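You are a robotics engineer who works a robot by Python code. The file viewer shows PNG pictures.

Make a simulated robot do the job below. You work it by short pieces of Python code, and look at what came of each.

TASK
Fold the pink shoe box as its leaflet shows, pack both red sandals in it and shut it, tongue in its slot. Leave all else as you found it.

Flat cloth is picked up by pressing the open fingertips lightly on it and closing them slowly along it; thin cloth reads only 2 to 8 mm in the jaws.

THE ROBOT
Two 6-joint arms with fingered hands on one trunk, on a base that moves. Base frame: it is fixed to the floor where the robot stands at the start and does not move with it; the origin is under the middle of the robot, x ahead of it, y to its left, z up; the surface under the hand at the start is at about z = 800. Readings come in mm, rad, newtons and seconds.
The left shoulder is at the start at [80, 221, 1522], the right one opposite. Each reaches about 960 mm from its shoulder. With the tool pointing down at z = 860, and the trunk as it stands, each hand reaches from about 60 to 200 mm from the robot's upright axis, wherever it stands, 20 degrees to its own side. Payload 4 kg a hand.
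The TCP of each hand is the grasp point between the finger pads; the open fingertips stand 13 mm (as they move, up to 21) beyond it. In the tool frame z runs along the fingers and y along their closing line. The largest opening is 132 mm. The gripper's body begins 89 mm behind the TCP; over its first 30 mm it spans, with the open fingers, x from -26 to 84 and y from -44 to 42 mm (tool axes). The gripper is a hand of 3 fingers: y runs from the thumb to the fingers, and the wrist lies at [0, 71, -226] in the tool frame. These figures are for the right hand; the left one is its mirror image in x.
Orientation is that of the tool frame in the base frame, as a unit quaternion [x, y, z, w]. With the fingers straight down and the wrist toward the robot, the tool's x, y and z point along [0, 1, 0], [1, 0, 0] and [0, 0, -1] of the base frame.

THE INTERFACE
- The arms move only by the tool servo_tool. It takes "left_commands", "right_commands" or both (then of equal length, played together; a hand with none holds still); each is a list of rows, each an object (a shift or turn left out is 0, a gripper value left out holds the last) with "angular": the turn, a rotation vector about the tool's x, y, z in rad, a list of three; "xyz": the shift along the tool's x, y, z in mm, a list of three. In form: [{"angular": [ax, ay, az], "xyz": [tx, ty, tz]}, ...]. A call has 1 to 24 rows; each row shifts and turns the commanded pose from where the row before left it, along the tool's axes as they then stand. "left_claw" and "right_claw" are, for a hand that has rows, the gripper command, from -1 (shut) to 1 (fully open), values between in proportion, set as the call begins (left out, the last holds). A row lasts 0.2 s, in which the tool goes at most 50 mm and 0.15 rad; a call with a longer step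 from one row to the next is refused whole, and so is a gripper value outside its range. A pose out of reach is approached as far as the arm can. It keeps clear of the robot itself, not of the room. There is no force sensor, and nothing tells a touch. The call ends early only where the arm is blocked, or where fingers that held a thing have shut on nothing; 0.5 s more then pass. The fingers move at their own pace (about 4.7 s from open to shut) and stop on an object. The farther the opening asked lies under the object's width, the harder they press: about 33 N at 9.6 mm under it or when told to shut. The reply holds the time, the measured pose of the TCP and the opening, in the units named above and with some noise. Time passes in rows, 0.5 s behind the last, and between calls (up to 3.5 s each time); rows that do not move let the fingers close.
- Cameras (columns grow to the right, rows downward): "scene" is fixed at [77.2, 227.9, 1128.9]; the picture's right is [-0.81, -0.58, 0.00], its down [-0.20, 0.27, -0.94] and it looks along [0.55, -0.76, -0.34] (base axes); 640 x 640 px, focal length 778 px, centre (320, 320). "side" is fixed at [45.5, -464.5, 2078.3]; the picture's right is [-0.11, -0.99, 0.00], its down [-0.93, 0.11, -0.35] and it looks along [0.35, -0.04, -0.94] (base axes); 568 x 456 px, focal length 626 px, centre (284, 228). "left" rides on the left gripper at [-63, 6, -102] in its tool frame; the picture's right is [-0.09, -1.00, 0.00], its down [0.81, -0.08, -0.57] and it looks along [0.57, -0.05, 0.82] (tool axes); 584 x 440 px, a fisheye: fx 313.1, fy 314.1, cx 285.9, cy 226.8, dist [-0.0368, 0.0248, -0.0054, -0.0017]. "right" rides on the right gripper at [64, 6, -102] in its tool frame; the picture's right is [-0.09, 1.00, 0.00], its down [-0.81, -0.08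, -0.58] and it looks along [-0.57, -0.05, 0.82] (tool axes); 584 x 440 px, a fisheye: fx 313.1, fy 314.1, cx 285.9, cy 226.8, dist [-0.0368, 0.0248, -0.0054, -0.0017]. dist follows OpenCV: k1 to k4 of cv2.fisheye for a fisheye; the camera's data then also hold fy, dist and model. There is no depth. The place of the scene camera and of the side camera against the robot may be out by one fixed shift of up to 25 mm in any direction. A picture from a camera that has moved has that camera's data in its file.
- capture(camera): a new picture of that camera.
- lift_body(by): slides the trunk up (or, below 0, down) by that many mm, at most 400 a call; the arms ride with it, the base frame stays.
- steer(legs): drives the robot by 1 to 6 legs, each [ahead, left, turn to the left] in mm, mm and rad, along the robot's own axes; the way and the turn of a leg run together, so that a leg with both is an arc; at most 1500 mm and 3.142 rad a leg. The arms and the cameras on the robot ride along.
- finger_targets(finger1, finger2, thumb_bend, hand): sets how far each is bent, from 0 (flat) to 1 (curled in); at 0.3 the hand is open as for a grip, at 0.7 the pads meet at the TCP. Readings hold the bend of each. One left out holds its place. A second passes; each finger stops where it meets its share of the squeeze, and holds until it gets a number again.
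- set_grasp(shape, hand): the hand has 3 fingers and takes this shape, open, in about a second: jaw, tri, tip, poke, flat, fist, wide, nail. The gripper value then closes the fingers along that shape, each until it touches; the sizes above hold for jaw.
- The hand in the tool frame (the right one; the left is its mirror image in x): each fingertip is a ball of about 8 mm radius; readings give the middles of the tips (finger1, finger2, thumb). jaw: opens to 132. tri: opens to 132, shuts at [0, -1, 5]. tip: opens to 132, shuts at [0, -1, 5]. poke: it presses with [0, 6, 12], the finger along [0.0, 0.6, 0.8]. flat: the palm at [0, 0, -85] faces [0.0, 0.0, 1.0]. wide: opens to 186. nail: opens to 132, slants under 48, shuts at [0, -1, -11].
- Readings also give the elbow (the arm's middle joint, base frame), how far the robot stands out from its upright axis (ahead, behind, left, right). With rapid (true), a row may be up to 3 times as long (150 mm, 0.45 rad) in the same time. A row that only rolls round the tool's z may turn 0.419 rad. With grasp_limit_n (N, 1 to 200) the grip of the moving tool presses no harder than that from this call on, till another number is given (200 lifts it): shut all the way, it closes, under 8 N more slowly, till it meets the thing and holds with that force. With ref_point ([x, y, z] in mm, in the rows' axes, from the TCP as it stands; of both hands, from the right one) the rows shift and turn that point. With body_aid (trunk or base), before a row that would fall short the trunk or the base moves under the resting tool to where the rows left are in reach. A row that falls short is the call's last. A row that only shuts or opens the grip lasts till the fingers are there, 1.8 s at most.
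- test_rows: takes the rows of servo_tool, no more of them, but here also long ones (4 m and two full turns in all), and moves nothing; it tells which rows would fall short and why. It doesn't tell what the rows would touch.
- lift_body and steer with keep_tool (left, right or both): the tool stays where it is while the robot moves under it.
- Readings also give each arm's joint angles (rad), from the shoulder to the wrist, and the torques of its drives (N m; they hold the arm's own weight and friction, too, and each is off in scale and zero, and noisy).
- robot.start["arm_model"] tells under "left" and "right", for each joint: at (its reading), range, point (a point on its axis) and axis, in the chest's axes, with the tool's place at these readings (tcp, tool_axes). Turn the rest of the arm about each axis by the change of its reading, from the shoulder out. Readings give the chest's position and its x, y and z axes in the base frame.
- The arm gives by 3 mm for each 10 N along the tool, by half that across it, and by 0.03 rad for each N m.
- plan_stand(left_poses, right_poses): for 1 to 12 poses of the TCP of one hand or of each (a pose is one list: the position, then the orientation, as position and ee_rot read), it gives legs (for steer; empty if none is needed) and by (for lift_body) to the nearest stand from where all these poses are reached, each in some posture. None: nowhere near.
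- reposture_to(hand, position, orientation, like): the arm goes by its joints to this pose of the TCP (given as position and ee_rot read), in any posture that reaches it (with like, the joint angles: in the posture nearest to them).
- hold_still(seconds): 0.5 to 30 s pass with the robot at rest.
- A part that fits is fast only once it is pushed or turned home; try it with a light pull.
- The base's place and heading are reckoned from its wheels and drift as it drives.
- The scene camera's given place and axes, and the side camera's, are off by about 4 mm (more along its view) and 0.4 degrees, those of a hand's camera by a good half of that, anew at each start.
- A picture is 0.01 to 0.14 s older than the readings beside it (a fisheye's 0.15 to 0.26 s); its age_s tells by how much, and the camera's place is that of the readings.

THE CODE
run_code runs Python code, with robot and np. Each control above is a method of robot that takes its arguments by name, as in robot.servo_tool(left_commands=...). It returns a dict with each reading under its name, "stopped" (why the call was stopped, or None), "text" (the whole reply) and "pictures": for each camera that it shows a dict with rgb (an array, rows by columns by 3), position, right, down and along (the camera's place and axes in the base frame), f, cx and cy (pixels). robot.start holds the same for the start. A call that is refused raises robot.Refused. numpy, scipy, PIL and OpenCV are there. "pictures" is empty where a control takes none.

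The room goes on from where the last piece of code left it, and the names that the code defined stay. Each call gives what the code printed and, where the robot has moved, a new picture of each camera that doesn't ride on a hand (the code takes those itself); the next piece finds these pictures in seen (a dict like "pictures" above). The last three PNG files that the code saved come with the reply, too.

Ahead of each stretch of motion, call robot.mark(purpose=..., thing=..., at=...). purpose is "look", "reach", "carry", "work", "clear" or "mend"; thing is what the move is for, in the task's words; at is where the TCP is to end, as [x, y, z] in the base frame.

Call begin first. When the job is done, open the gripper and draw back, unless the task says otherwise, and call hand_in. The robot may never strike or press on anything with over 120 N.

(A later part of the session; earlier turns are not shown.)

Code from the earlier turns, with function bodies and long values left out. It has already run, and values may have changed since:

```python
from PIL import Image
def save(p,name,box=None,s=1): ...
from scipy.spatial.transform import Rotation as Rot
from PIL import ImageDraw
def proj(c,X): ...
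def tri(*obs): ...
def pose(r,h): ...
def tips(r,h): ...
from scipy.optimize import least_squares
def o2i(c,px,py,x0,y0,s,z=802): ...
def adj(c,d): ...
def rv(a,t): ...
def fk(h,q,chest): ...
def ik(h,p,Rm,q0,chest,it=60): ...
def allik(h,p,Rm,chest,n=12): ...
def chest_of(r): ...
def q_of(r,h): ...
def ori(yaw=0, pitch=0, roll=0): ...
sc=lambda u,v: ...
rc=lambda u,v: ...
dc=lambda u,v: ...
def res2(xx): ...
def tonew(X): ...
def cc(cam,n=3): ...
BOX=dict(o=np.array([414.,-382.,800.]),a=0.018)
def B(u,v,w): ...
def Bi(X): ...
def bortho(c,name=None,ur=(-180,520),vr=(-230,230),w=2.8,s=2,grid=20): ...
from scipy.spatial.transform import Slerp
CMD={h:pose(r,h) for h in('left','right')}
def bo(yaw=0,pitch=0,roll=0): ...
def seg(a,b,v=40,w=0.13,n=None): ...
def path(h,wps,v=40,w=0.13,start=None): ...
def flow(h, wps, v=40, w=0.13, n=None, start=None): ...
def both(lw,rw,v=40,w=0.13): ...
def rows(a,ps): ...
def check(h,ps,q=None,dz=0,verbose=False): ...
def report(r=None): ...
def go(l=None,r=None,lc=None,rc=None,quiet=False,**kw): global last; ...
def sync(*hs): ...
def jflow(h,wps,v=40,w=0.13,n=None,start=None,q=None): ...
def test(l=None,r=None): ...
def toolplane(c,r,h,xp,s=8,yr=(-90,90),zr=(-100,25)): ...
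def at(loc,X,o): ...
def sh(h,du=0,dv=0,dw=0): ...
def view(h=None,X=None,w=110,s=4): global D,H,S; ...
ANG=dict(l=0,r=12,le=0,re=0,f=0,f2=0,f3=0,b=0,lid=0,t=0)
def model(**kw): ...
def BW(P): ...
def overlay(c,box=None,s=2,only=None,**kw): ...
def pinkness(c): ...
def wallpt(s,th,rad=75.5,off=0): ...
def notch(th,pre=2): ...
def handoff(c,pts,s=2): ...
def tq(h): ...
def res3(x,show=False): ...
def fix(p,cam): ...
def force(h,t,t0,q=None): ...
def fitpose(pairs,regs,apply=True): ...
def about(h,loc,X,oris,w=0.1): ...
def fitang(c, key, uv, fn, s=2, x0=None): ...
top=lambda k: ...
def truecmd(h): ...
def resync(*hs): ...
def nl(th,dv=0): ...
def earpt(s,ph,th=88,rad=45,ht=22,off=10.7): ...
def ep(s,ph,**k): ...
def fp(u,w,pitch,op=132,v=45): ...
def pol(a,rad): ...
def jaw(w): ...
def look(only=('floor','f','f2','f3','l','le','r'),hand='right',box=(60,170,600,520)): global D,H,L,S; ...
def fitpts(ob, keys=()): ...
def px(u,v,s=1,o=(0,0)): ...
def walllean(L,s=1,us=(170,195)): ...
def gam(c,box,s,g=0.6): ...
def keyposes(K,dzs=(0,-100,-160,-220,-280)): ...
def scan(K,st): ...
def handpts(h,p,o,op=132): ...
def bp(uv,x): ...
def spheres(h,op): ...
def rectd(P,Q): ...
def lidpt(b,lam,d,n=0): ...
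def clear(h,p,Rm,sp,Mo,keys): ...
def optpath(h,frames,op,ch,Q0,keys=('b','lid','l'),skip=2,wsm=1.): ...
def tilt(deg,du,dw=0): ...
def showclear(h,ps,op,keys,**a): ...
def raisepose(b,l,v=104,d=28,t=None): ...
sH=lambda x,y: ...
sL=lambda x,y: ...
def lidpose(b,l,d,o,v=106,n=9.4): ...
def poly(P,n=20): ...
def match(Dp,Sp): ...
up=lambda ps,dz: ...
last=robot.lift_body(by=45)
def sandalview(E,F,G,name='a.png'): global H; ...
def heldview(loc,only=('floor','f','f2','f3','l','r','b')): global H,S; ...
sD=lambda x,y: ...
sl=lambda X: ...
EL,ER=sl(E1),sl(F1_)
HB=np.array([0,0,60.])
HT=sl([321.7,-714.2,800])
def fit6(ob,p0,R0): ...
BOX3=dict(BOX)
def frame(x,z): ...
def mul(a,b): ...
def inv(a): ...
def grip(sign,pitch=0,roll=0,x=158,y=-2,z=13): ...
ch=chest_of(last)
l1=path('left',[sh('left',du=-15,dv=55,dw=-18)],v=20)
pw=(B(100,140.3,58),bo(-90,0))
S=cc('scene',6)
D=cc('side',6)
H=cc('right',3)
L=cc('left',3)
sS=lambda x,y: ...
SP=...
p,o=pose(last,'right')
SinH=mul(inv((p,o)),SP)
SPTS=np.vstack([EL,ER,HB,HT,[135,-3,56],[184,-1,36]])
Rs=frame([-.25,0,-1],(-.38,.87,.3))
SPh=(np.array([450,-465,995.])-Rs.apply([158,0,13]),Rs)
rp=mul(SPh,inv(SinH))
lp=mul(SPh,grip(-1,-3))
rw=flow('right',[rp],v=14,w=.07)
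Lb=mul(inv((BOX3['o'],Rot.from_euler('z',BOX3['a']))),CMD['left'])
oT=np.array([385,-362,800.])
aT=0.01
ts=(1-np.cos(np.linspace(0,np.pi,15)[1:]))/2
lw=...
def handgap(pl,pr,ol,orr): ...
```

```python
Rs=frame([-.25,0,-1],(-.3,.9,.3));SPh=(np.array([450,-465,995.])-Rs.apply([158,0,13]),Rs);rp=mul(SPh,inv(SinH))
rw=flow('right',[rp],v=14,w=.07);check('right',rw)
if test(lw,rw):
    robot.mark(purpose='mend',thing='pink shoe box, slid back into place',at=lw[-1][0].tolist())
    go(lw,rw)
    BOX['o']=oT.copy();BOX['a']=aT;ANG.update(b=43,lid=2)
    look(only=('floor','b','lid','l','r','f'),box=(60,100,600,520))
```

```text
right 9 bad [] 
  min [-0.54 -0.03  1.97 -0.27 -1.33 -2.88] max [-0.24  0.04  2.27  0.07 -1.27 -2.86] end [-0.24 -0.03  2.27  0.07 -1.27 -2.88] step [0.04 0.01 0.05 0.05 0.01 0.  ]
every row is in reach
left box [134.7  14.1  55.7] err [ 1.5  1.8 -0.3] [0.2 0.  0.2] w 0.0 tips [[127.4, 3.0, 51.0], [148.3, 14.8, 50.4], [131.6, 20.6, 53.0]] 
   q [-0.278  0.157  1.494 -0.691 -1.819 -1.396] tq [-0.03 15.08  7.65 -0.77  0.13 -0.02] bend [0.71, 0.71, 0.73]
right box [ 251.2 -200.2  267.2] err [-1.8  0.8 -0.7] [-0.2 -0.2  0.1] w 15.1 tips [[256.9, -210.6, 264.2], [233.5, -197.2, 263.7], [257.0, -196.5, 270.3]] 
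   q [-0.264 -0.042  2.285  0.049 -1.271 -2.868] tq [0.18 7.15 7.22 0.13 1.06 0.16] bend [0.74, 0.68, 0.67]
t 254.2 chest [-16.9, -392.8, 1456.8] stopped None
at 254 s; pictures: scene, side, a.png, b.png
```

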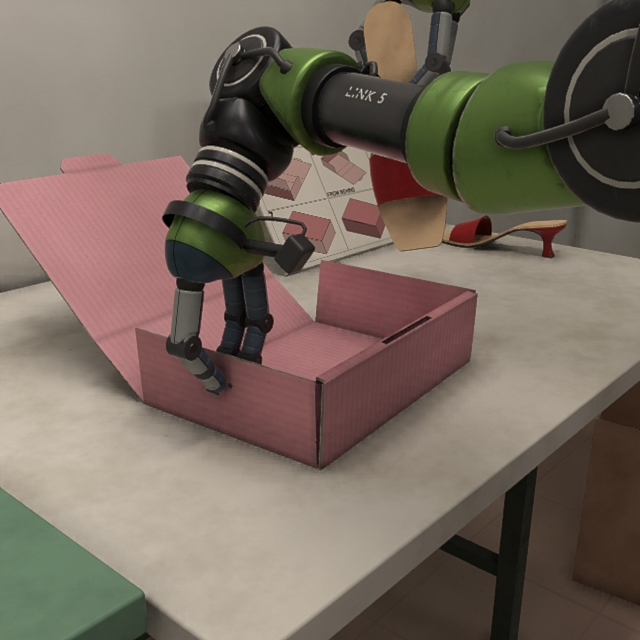

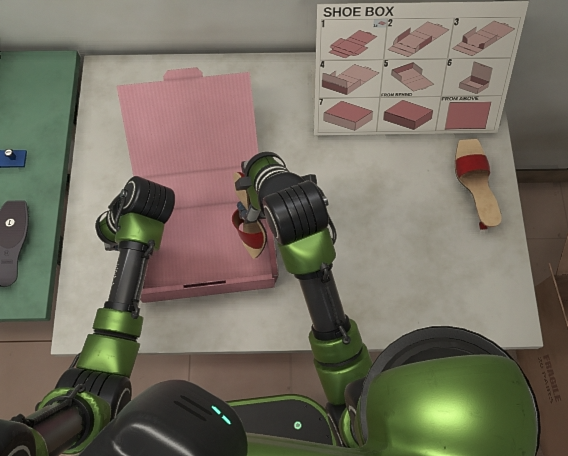

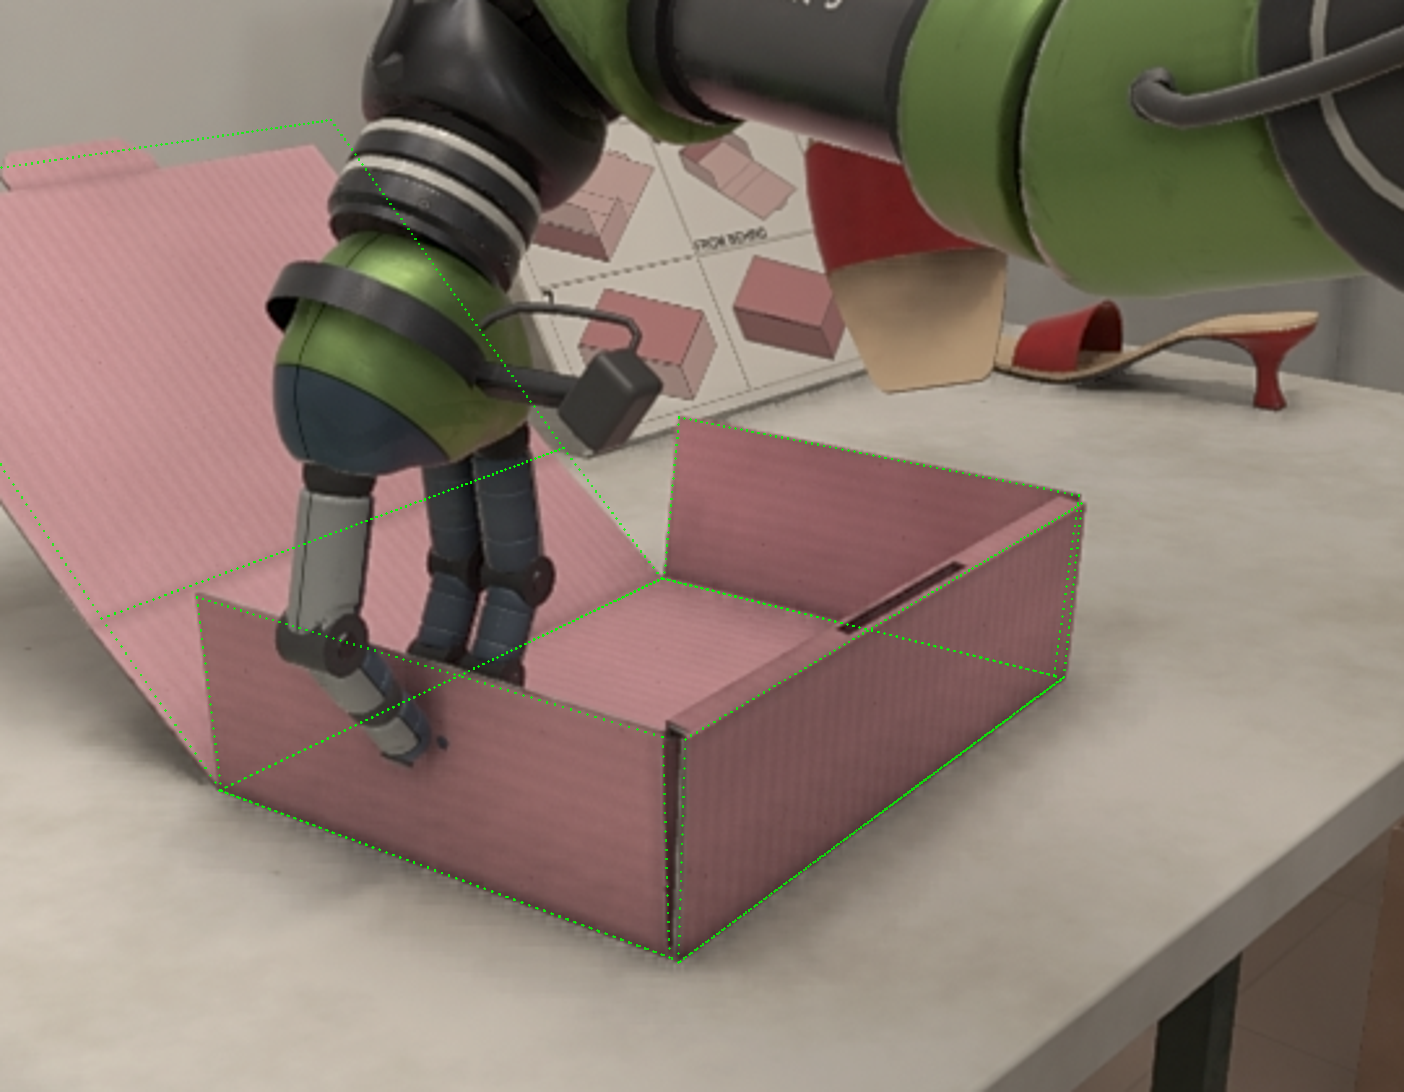

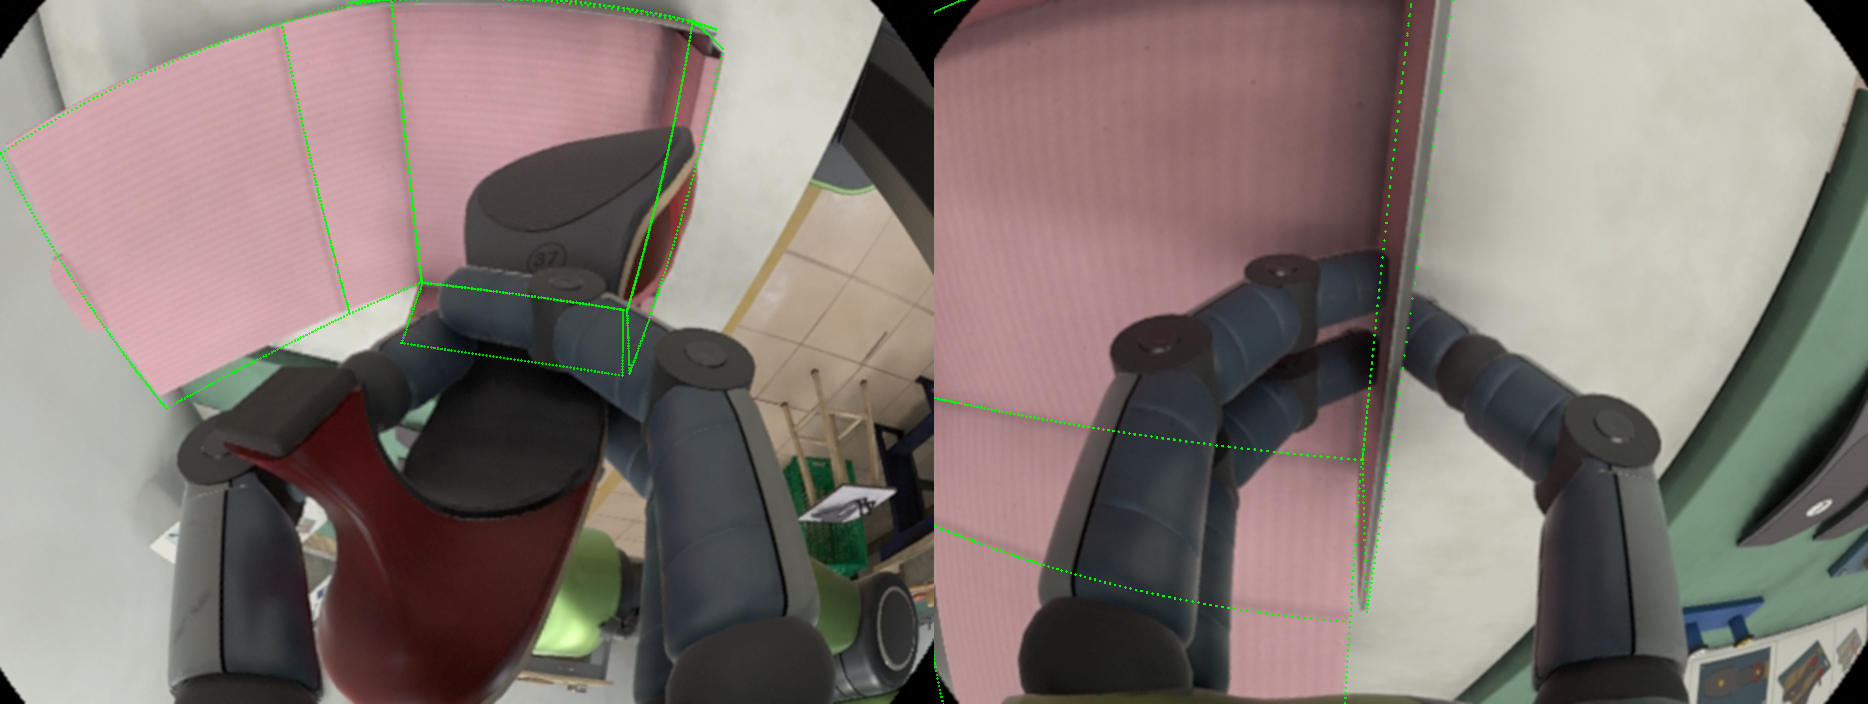

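```python
ANG.update(b=39,lid=3)
SP=mul(pose(last,'right'),SinH)
lp=mul(SP,grip(-1,-3));pre=mul(SP,grip(-1,-3,z=75))
l1=[CMD['left']]*2+flow('left',[(B(100,140,90),bo(-90,-3)),(B(98,142,118),bo(-86,-12))],v=20)
q1=[q for q in allik('left',*pre,ch,8) if q[4]<0][0]
lw=l1+jflow('left',[pre+(q1,)],start=l1[-1],v=35);check('left',lw+[lp])
ops=np.minimum(104,5.6*np.arange(len(lw))+5)
print([min(v[0] for k,v in showclear('left',ps,op,('b','lid','l','f2'))[0].items()) for ps,op in zip(lw,ops)])
Wp=SP[0]+SP[1].apply(SPTS)
def ptgap(h,ps,op,W):
    a=spheres(h,op);A=ps[0]+ps[1].apply(a[:,:3]);return round((np.linalg.norm(A[:,None]-W[None],axis=2)-a[:,3:]).min())
g=[ptgap('left',ps,op,Wp) for ps,op in zip(lw,ops)];print(g,[handgap(ps,CMD['right'],op,10) for ps,op in zip(lw,ops)])
def sview(SP,cams=('left','scene'),pts=None,extra=None):
    global S,L,H,D
    out=[]
    for n in cams:
        c=cc(n,3);globals()[{'left':'L','right':'H','scene':'S','side':'D'}[n]]=c;s=800/c['rgb'].shape[0]
        im=Image.fromarray(gam(c,(0,0,c['rgb'].shape[1],c['rgb'].shape[0]),s,.8));d=ImageDraw.Draw(im)
        for X in SP[0]+SP[1].apply(SPTS if pts is None else pts):
            u,v=(proj(c,X)+.5)*s;d.ellipse([u-2,v-2,u+2,v+2],fill='lime')
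        out.append(np.array(im)[:799])
    save(np.hstack(out),'a.png')
if min(g)>10 and test(lw):
    robot.mark(purpose='mend',thing='first red sandal, taken over by the left hand',at=lp[0].tolist())
    go(lw,lc=104);SP=mul(pose(last,'right'),SinH);sview(SP)
```

```text
left 26 bad [] 
  min [-0.28 -0.07  1.48 -0.69 -1.94 -1.5 ] max [-0.01  0.16  1.72  1.48 -1.72  0.42] end [-0.16 -0.01  1.6   1.47 -1.72  0.37] step [0.15 0.07 0.12 0.11 0.15 0.11]
[0, 3, 5, 8, 18, 29, 13, 10, 16, 23, 30, 38, 42, 38, 35, 34, 35, 37, 44, 56, 70, 85, 102, 119, 126]
[93, 93, 98, 104, 123, 146, 150, 145, 132, 117, 104, 93, 82, 74, 70, 68, 67, 57, 50, 46, 37, 35, 40, 51, 56] [96, 96, 104, 114, 138, 158, 162, 167, 158, 147, 137, 129, 121, 113, 106, 101, 97, 94, 91, 88, 86, 83, 80, 76, 72]
every row is in reach
left box [ 46.1 -41.8 213.5] err [ 1.7  0.1 -0.1] [0.5 0.2 0. ] w 105.8 tips [[103.8, -25.1, 210.7], [97.8, -19.6, 188.6], [-7.0, -71.3, 224.8]] 
   q [-0.005 -0.079  1.737  1.482 -1.874  0.426] tq [-0.61 10.75  7.82  1.49  0.5  -0.17] bend [0.39, 0.39, 0.38]
right box [  94.3 -102.9  267.1] err [-1.7  0.9 -0.8] [-0.2 -0.2  0.1] w 15.1 tips [[93.9, -114.8, 264.1], [80.6, -91.5, 263.6], [101.1, -102.7, 270.2]] 
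   q [-0.264 -0.042  2.283  0.051 -1.271 -2.868] tq [0.27 7.76 7.31 0.1  1.06 0.14] bend [0.74, 0.68, 0.67]
t 261.8 chest [-17.2, -392.6, 1456.7] stopped None
at 262 s; pictures: scene, side, a.png
```

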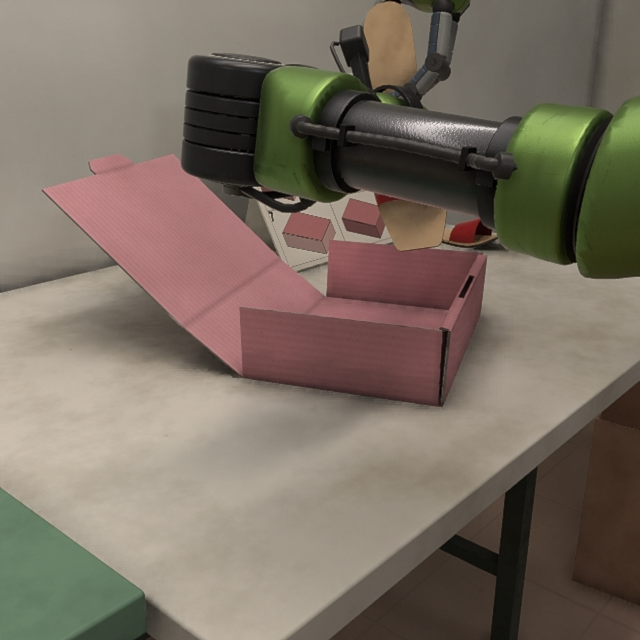

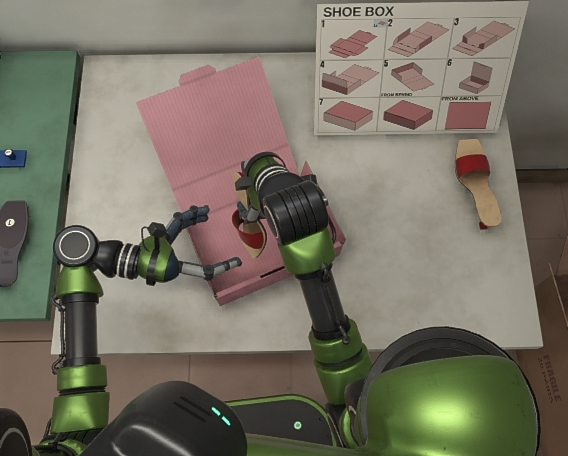

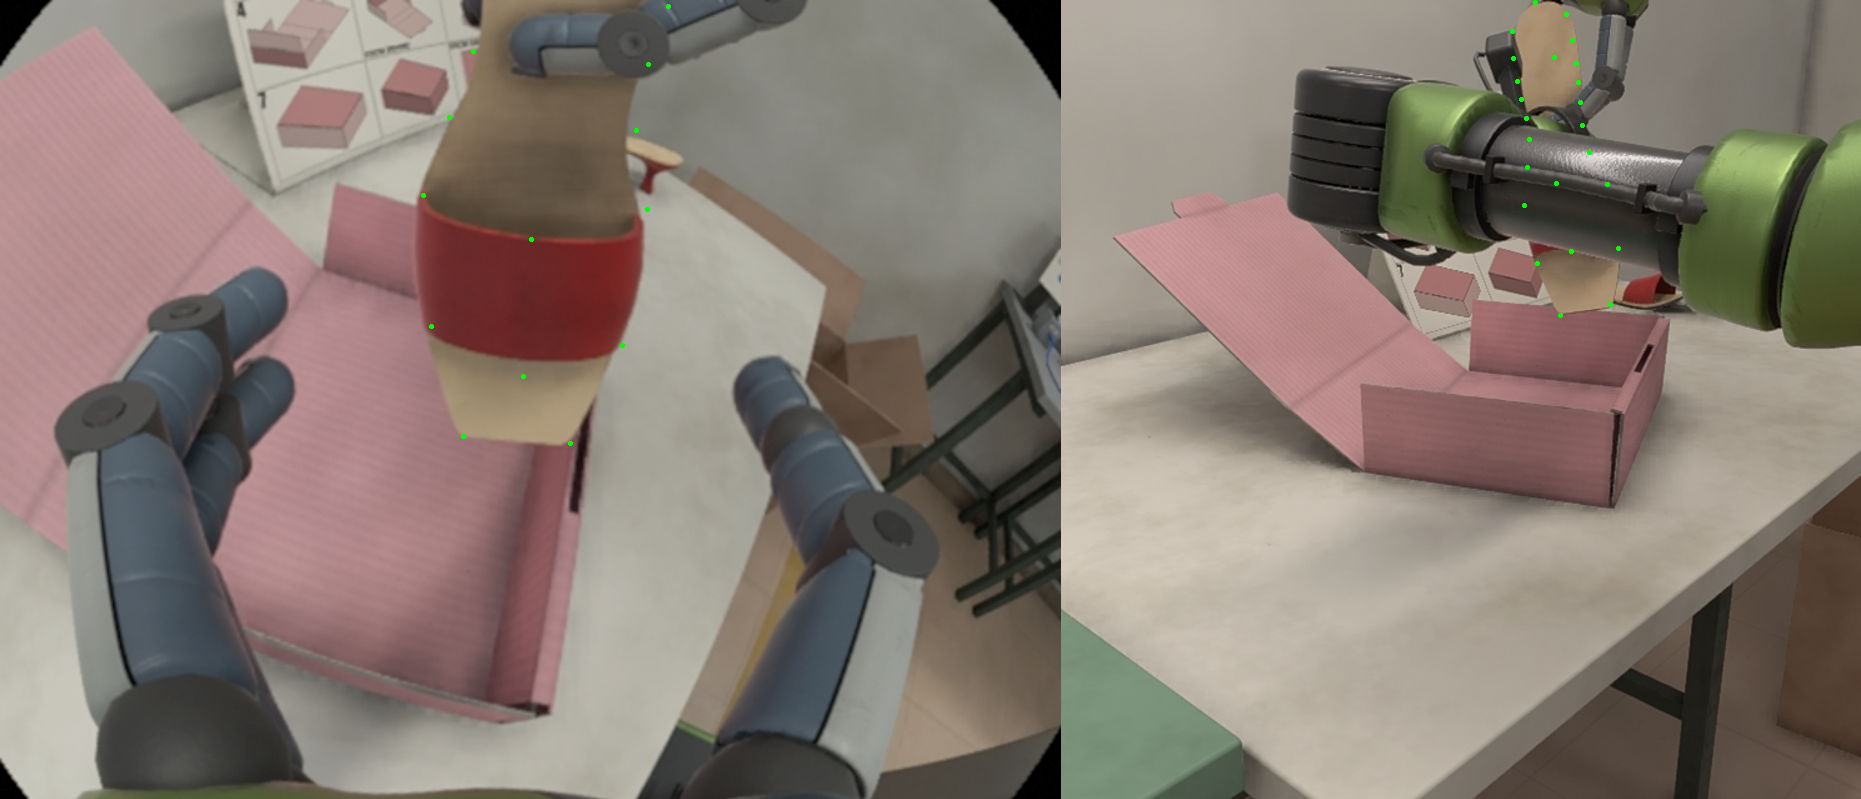

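```python
D=cc('side',8);H=cc('right',3);S=cc('scene',6)
sl_=lambda x,y:(x*.55-.5,y*.55-.5)
SP=fit6([(L,sl_(422,193),ER[2]),(L,sl_(640,212),EL[2]),(L,sl_(461,440),ER[0]),(L,sl_(566,445),EL[0]),(H,sH(290,408),HT),(H,sH(686,129),EL[0]-[0,0,6]),(S,(401,251),ER[0]),(S,(441.5,245),EL[0]),(S,(387,1),HB)],*SP)
print(mul(inv(SP),pose(last,'left'))[0],np.degrees((SP[1].inv()*mul(pose(last,'right'),SinH)[1]).as_rotvec()))
save(gam(D,(125,45,360,315),5,.8),'b.png');sview(SP,('left','side'))
```

```text
res [-0.5  3.4  3.3 -3.   1.1  0.6  2.4 -3.1  1.7 -1.2 -4.8  1.2 -2.1  0.7 -1.9 -2.3 -2.7 -1.2]
[157.433 -11.171  77.582] [ 6.798 -0.242 -0.17 ]
at 262 s; pictures: b.png
```

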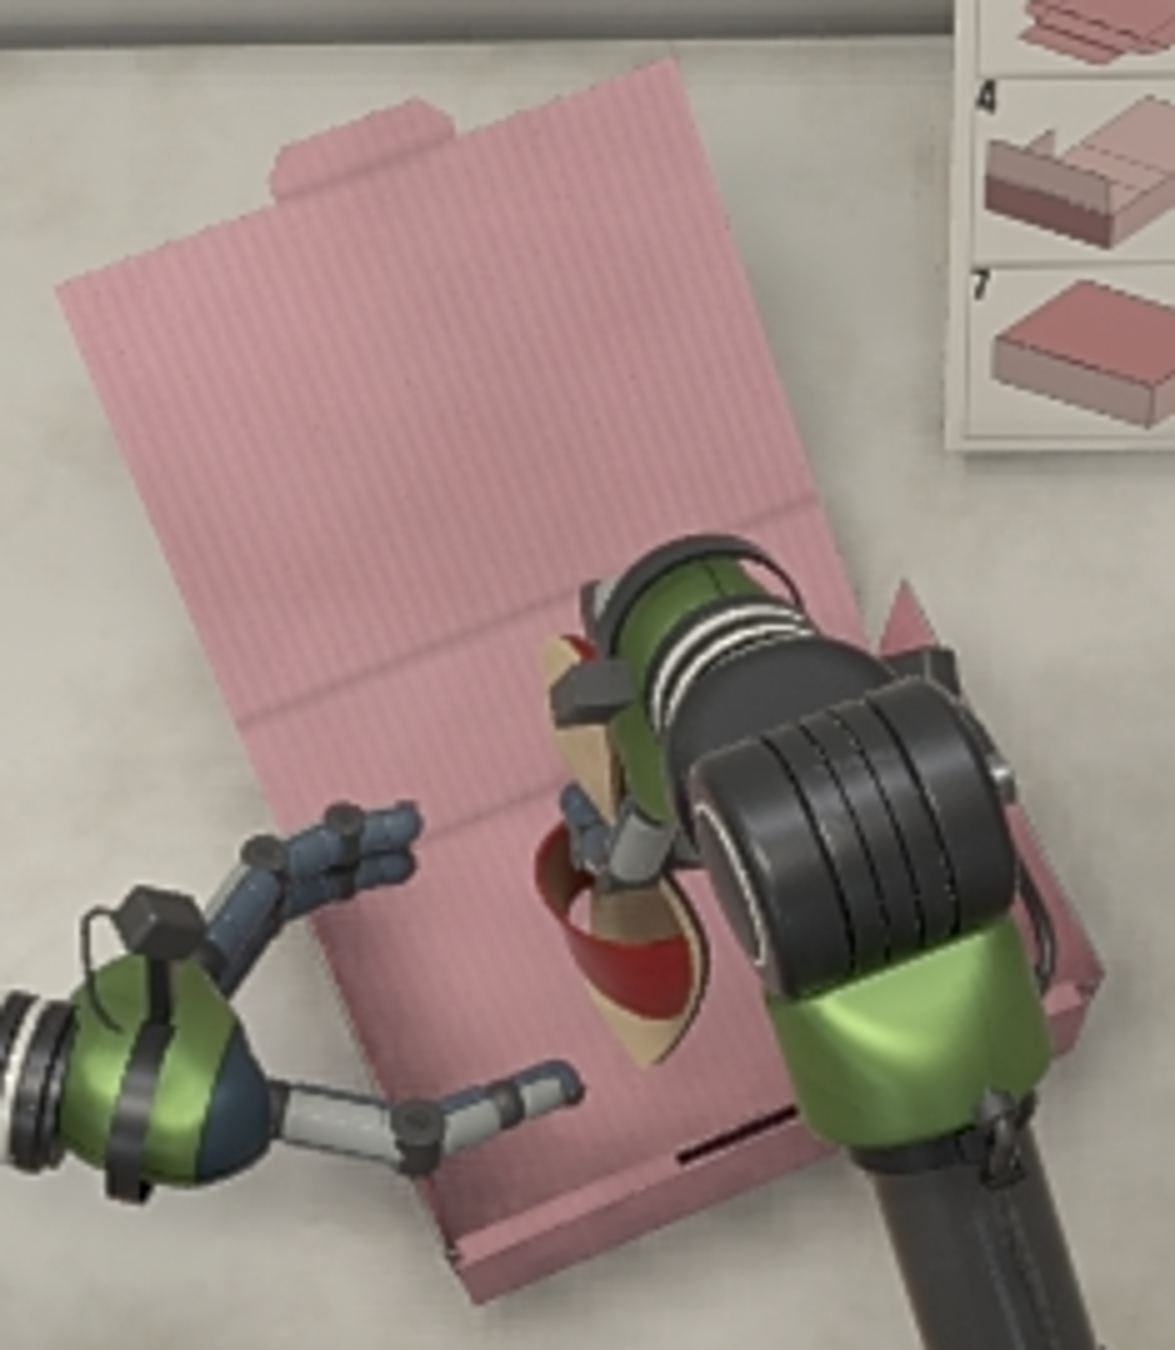

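```python
sD=lambda x,y:(125+x/5-.5,45+y/5-.5)
BOX['o']=np.array([400,-490,800.]);BOX['a']=.35
fitpts([(D,sD(55,287),lambda m:m['lid'][1]),(D,sD(674,56),lambda m:m['lid'][2]),(D,sD(238,724),lambda m:m['lid'][0]),(D,sD(820,496),lambda m:m['lid'][3]),(D,sD(905,578),lambda m:m['r'][2]),(D,sD(1107,970),lambda m:m['r'][3]),(D,sD(477,1306),(0,138,1.4)),(S,(441,405),(0,138,1.4)),(S,(242.5,376.5),(200,138,1.4)),(S,(239.5,307),lambda m:m['l'][2]),(S,(41,189),lambda m:m['lid'][1]),(L,sl_(337,183),lambda m:m['r'][2]),(L,sl_(97,28),lambda m:m['lid'][2]),(L,sl_(323,268),(200,-136,2.7))],('b','lid','l','r'))
print(tri((L,*sl_(566,445)),(D,*sD(648,1066)),(S,441.5,245)),tri((L,*sl_(640,212)),(D,*sD(686,940))),tri((L,*sl_(461,440)),(S,401,251)))
def fit6(ob,p0,R0):
    def f(x):
        out=[]
        for c,uv,X in ob:
            W=x[:3]+(Rot.from_rotvec(x[3:]/100)*R0).apply(X);out.append((proj(c,W)-uv)*np.linalg.norm(W-c['position'])/c['f'])
        return np.concatenate(out)
    so=least_squares(f,np.r_[p0,0,0,0]);print('res mm',so.fun.round(1));return so.x[:3],Rot.from_rotvec(so.x[3:]/100)*R0
SP=fit6([(L,sl_(422,193),ER[2]),(L,sl_(640,212),EL[2]),(L,sl_(461,440),ER[0]),(L,sl_(566,445),EL[0]),(H,sH(290,408),HT),(H,sH(686,129),EL[0]-[0,0,6]),(S,(401,251),ER[0]),(S,(441.5,245),EL[0]),(S,(387,1),HB),(D,sD(648,1066),EL[0]),(D,sD(678,1020),EL[1]),(D,sD(686,940),EL[2])],*SP)
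print(mul(inv(SP),pose(last,'left'))[0],np.degrees((SP[1].inv()*mul(pose(last,'right'),SinH)[1]).as_rotvec()))
sview(SP,('left','scene'))
```

```text
[ 400.04 -513.35   30.32   35.87    4.45   87.88   82.33] res [ 0.6  0.   0.6  0.4  0.4  0.6  0.3  0.3  0.1 -0.1 -0.1  0.9 -0.2 -0.4 -0.4  1.6 -0.2  1.1  0.1  0.1  1.4  2.1 -0.9 -1.4 -1.4 -2.3 -0.7 -0.9]
(array([ 410.8, -463.8,  930.3]), [array([ 1.1, -2.3]), array([-0.2,  0.9]), array([-1.8,  0.5])]) (array([ 430.3, -483.6, 1019. ]), [array([0.5, 0.6]), array([ 0. , -0.2])]) (array([ 444.2, -443. ,  923.4]), [array([ 2.1, -0.1]), array([-1.4,  0.3])])
res mm [ 0.6  2.1  2.4 -1.   1.   0.2  1.7 -2.   1.3 -1.1 -3.4  0.  -1.8  1.2 -1.5 -1.5 -1.1 -0.5 -1.1  1.6  1.   0.8 -0.  -0.2]
[156.806 -11.499  78.433] [ 6.493 -0.268  0.165]
at 262 s; pictures: a.png
```

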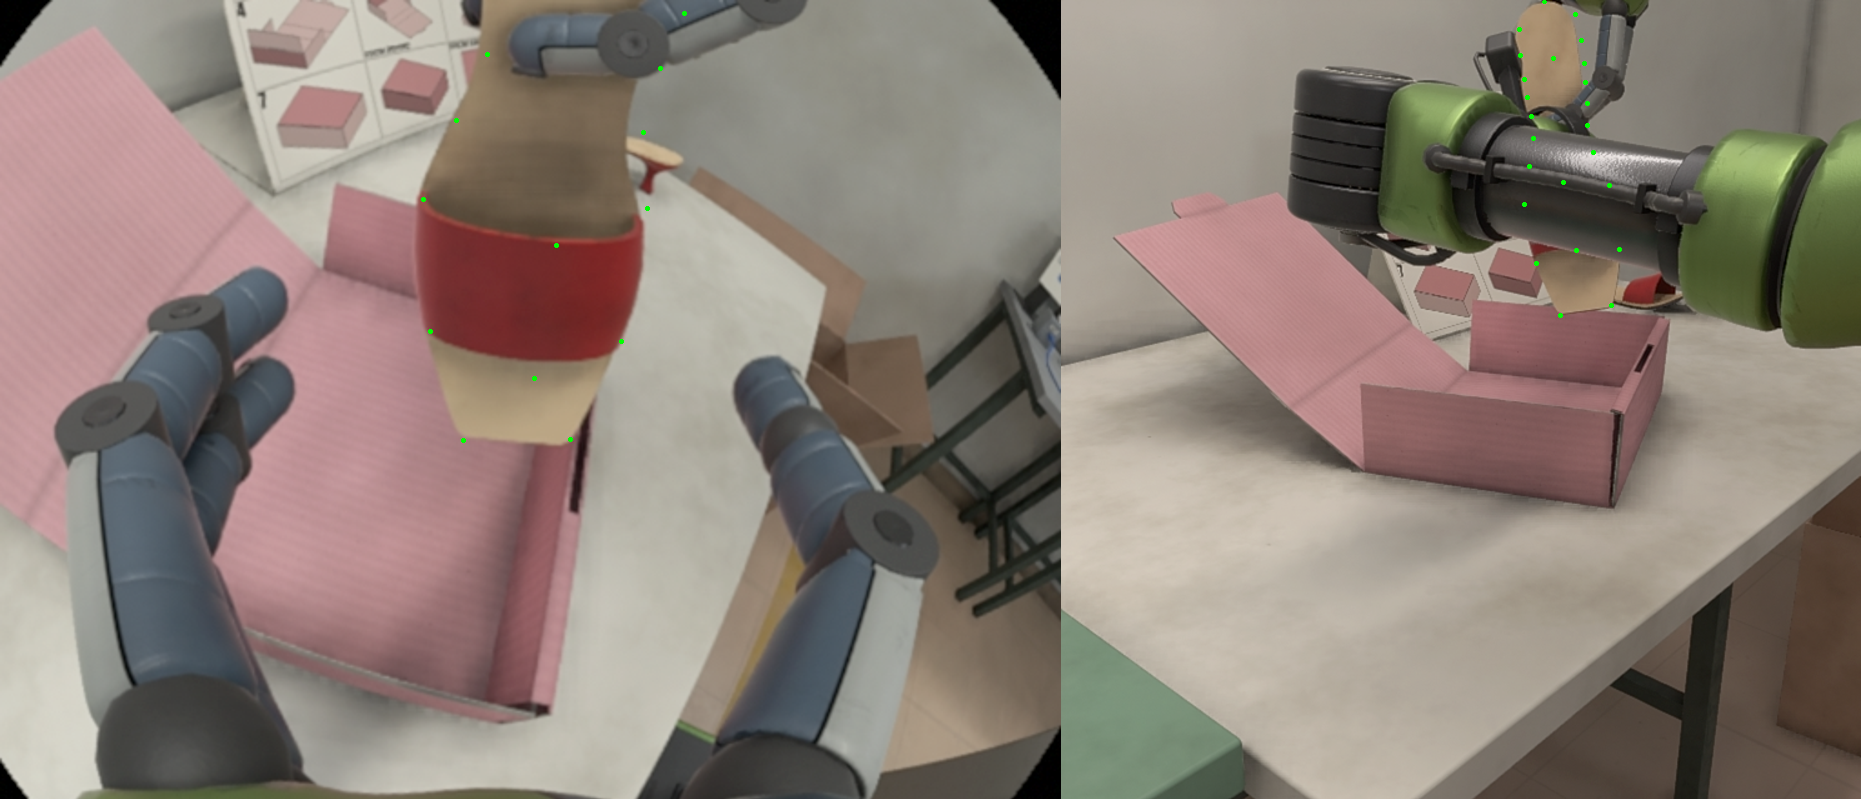

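```python
SPo=mul(pose(last,'right'),SinH);Rm_=Slerp([0,1],Rot.concatenate([SPo[1],SP[1]]))(.3)
c_=(SPo[0]+SPo[1].apply([158,0,13]))*.5+.5*(SP[0]+SP[1].apply([158,0,13]));SP=(c_-Rm_.apply([158,1,13]),Rm_)
lp=mul(SP,grip(-1,0,x=158,z=13.5))
lw=path('left',[lp],v=12);check('left',lw)
go(lw,lc=90);sview(SP,('left','scene'));H=cc('right',3);D=cc('side',6);save(np.hstack([gam(H,(150,0,500,300),2.5,.8),gam(D,(200,180,300,280),7.5,.8)]),'b.png')
```

```text
left 6 bad [] 
  min [-0.15 -0.06  1.58  1.47 -1.85  0.36] max [-0.04  0.    1.7   1.48 -1.74  0.41] end [-0.15  0.    1.58  1.47 -1.74  0.36] step [0.02 0.01 0.03 0.   0.02 0.01]
left box [ 63.6  37.  191.3] err [ 0.6 -0.5 -3.6] [ 0.5 -0.2 -0.1] w 92.1 tips [[118.4, 34.6, 189.4], [112.5, 40.9, 167.8], [11.1, 26.8, 200.6]] 
   q [-0.148 -0.003  1.59   1.468 -1.744  0.363] tq [ 0.83 11.53  8.56  1.26  0.26 -0.14] bend [0.43, 0.43, 0.42]
right box [ 91.1  23.1 267.1] err [-1.9  0.8 -0.8] [-0.2 -0.2  0.1] w 15.1 tips [[87.4, 11.9, 264.1], [81.3, 38.0, 263.6], [97.7, 21.3, 270.2]] 
   q [-0.264 -0.042  2.285  0.051 -1.271 -2.868] tq [0.04 7.33 7.42 0.14 1.   0.15] bend [0.74, 0.68, 0.67]
t 263.9 chest [-17.2, -392.8, 1456.8] stopped None
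at 264 s; pictures: scene, side, a.png, b.png
```

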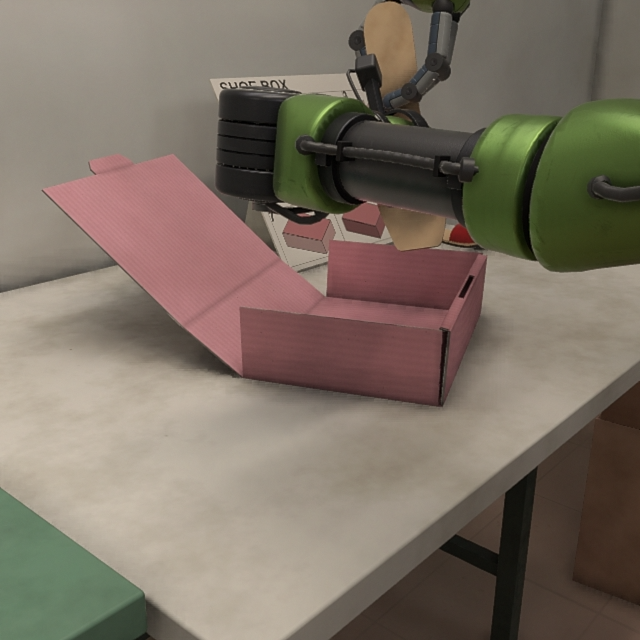

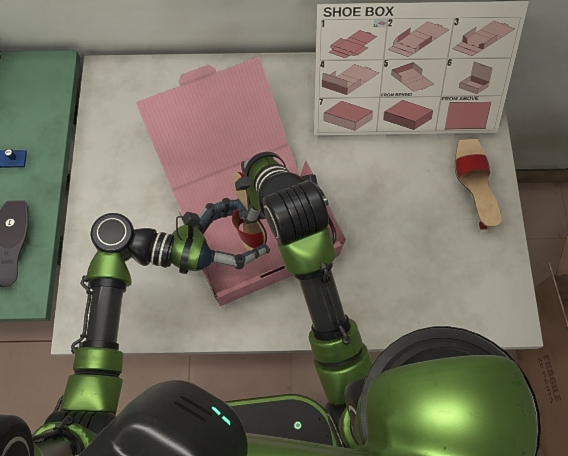

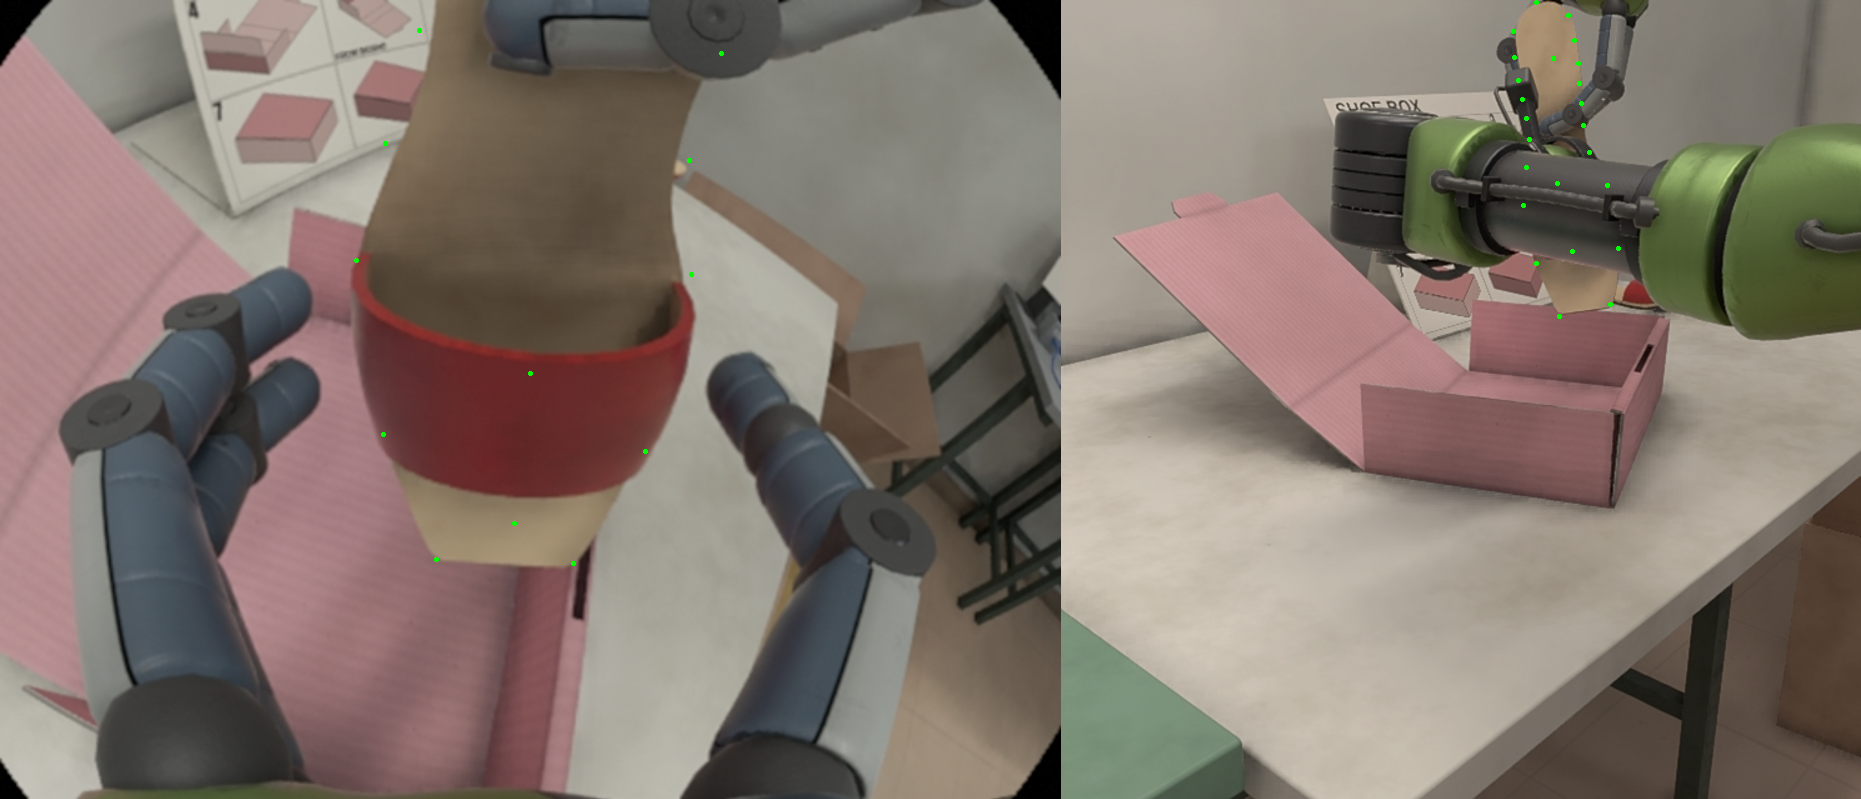

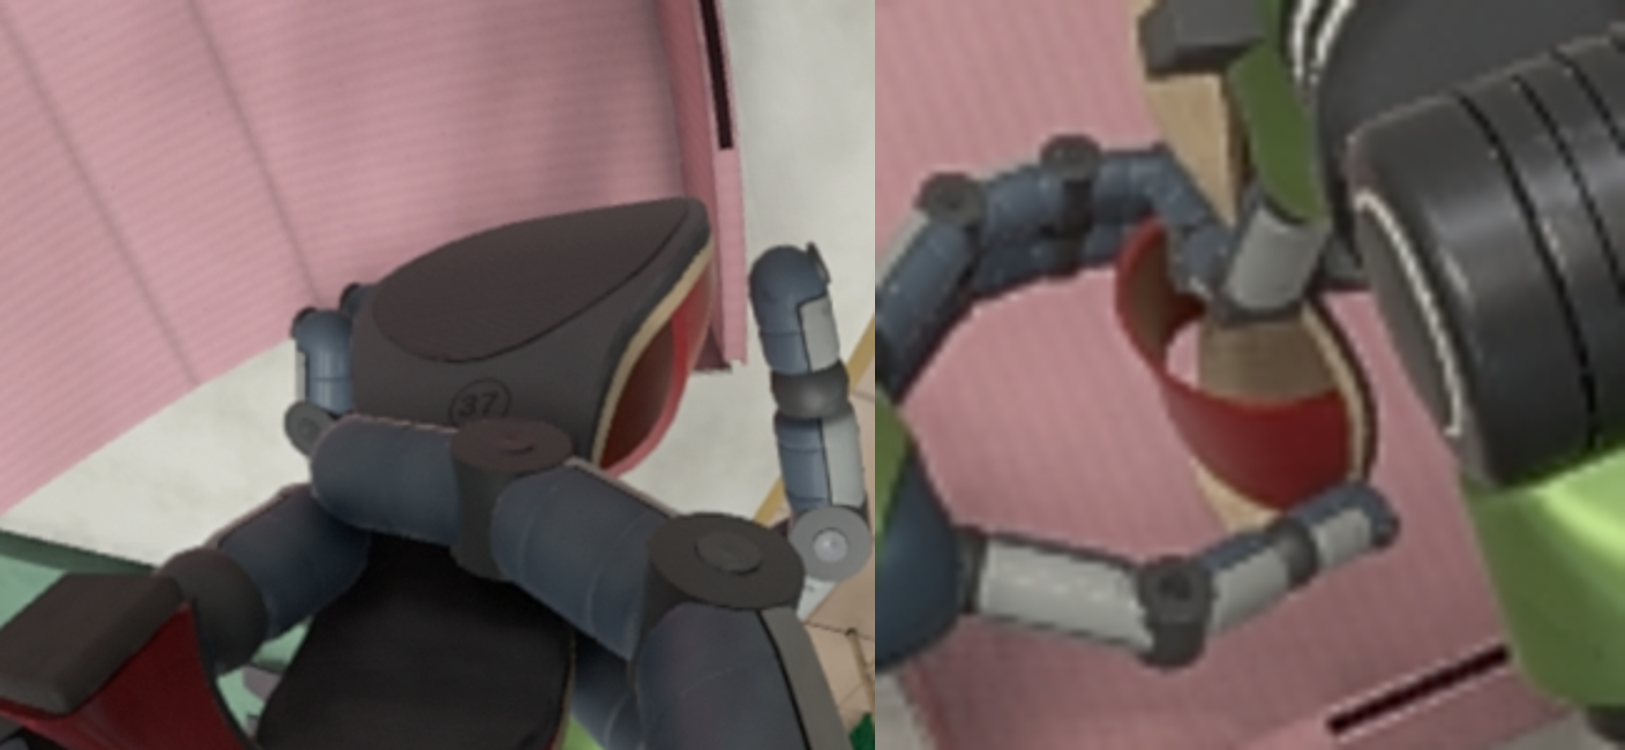

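```python
tg=(CMD['left'][0]+SP[1].apply([-5,0,0]),CMD['left'][1])
go(path('left',[tg],v=2.5)+[tg]*4,lc=0,grasp_limit_n=200)
print(last['left_fingertips'],last['right_fingertips'],SP[1].inv().apply(tips(last,'left')-SP[0]).round(0))
sview(SP,('left','scene'));H=cc('right',3);D=cc('side',6);save(np.hstack([gam(H,(150,0,500,300),2.5,.8),gam(D,(200,180,300,280),7.5,.8)]),'b.png')
```

```text
left box [ 66.2  37.7 197.6] err [ 1.4  2.  -1.9] [ 0.5 -0.2 -0.1] w 60.7 tips [[106.5, 34.0, 199.0], [99.7, 41.4, 176.8], [28.5, 28.7, 202.9]] 
   q [-0.147  0.     1.6    1.47  -1.747  0.377] tq [ 0.34 11.93  8.51  1.07  0.87 -0.07] bend [0.51, 0.52, 0.51]
right box [ 91.5  23.  267.2] err [-1.5  0.8 -0.7] [-0.2 -0.2  0. ] w 15.1 tips [[87.7, 11.7, 264.2], [81.7, 37.9, 263.7], [98.1, 21.2, 270.3]] 
   q [-0.264 -0.042  2.283  0.049 -1.269 -2.866] tq [-0.15  7.05  7.01  0.14  0.76  0.15] bend [0.74, 0.68, 0.67]
t 265.7 chest [-17.1, -392.8, 1456.8] stopped None
[[-11.7, 38.4, 5.2], [12.6, 37.2, 4.7], [1.2, -38.8, 4.9]] [[12.1, 1.7, -0.6], [-11.7, 13.5, 3.6], [-0.2, -7.4, -1.4]] [[143. -43.  14.]
 [167. -42.  14.]
 [156.  34.  14.]]
at 266 s; pictures: scene, side, a.png, b.png
```

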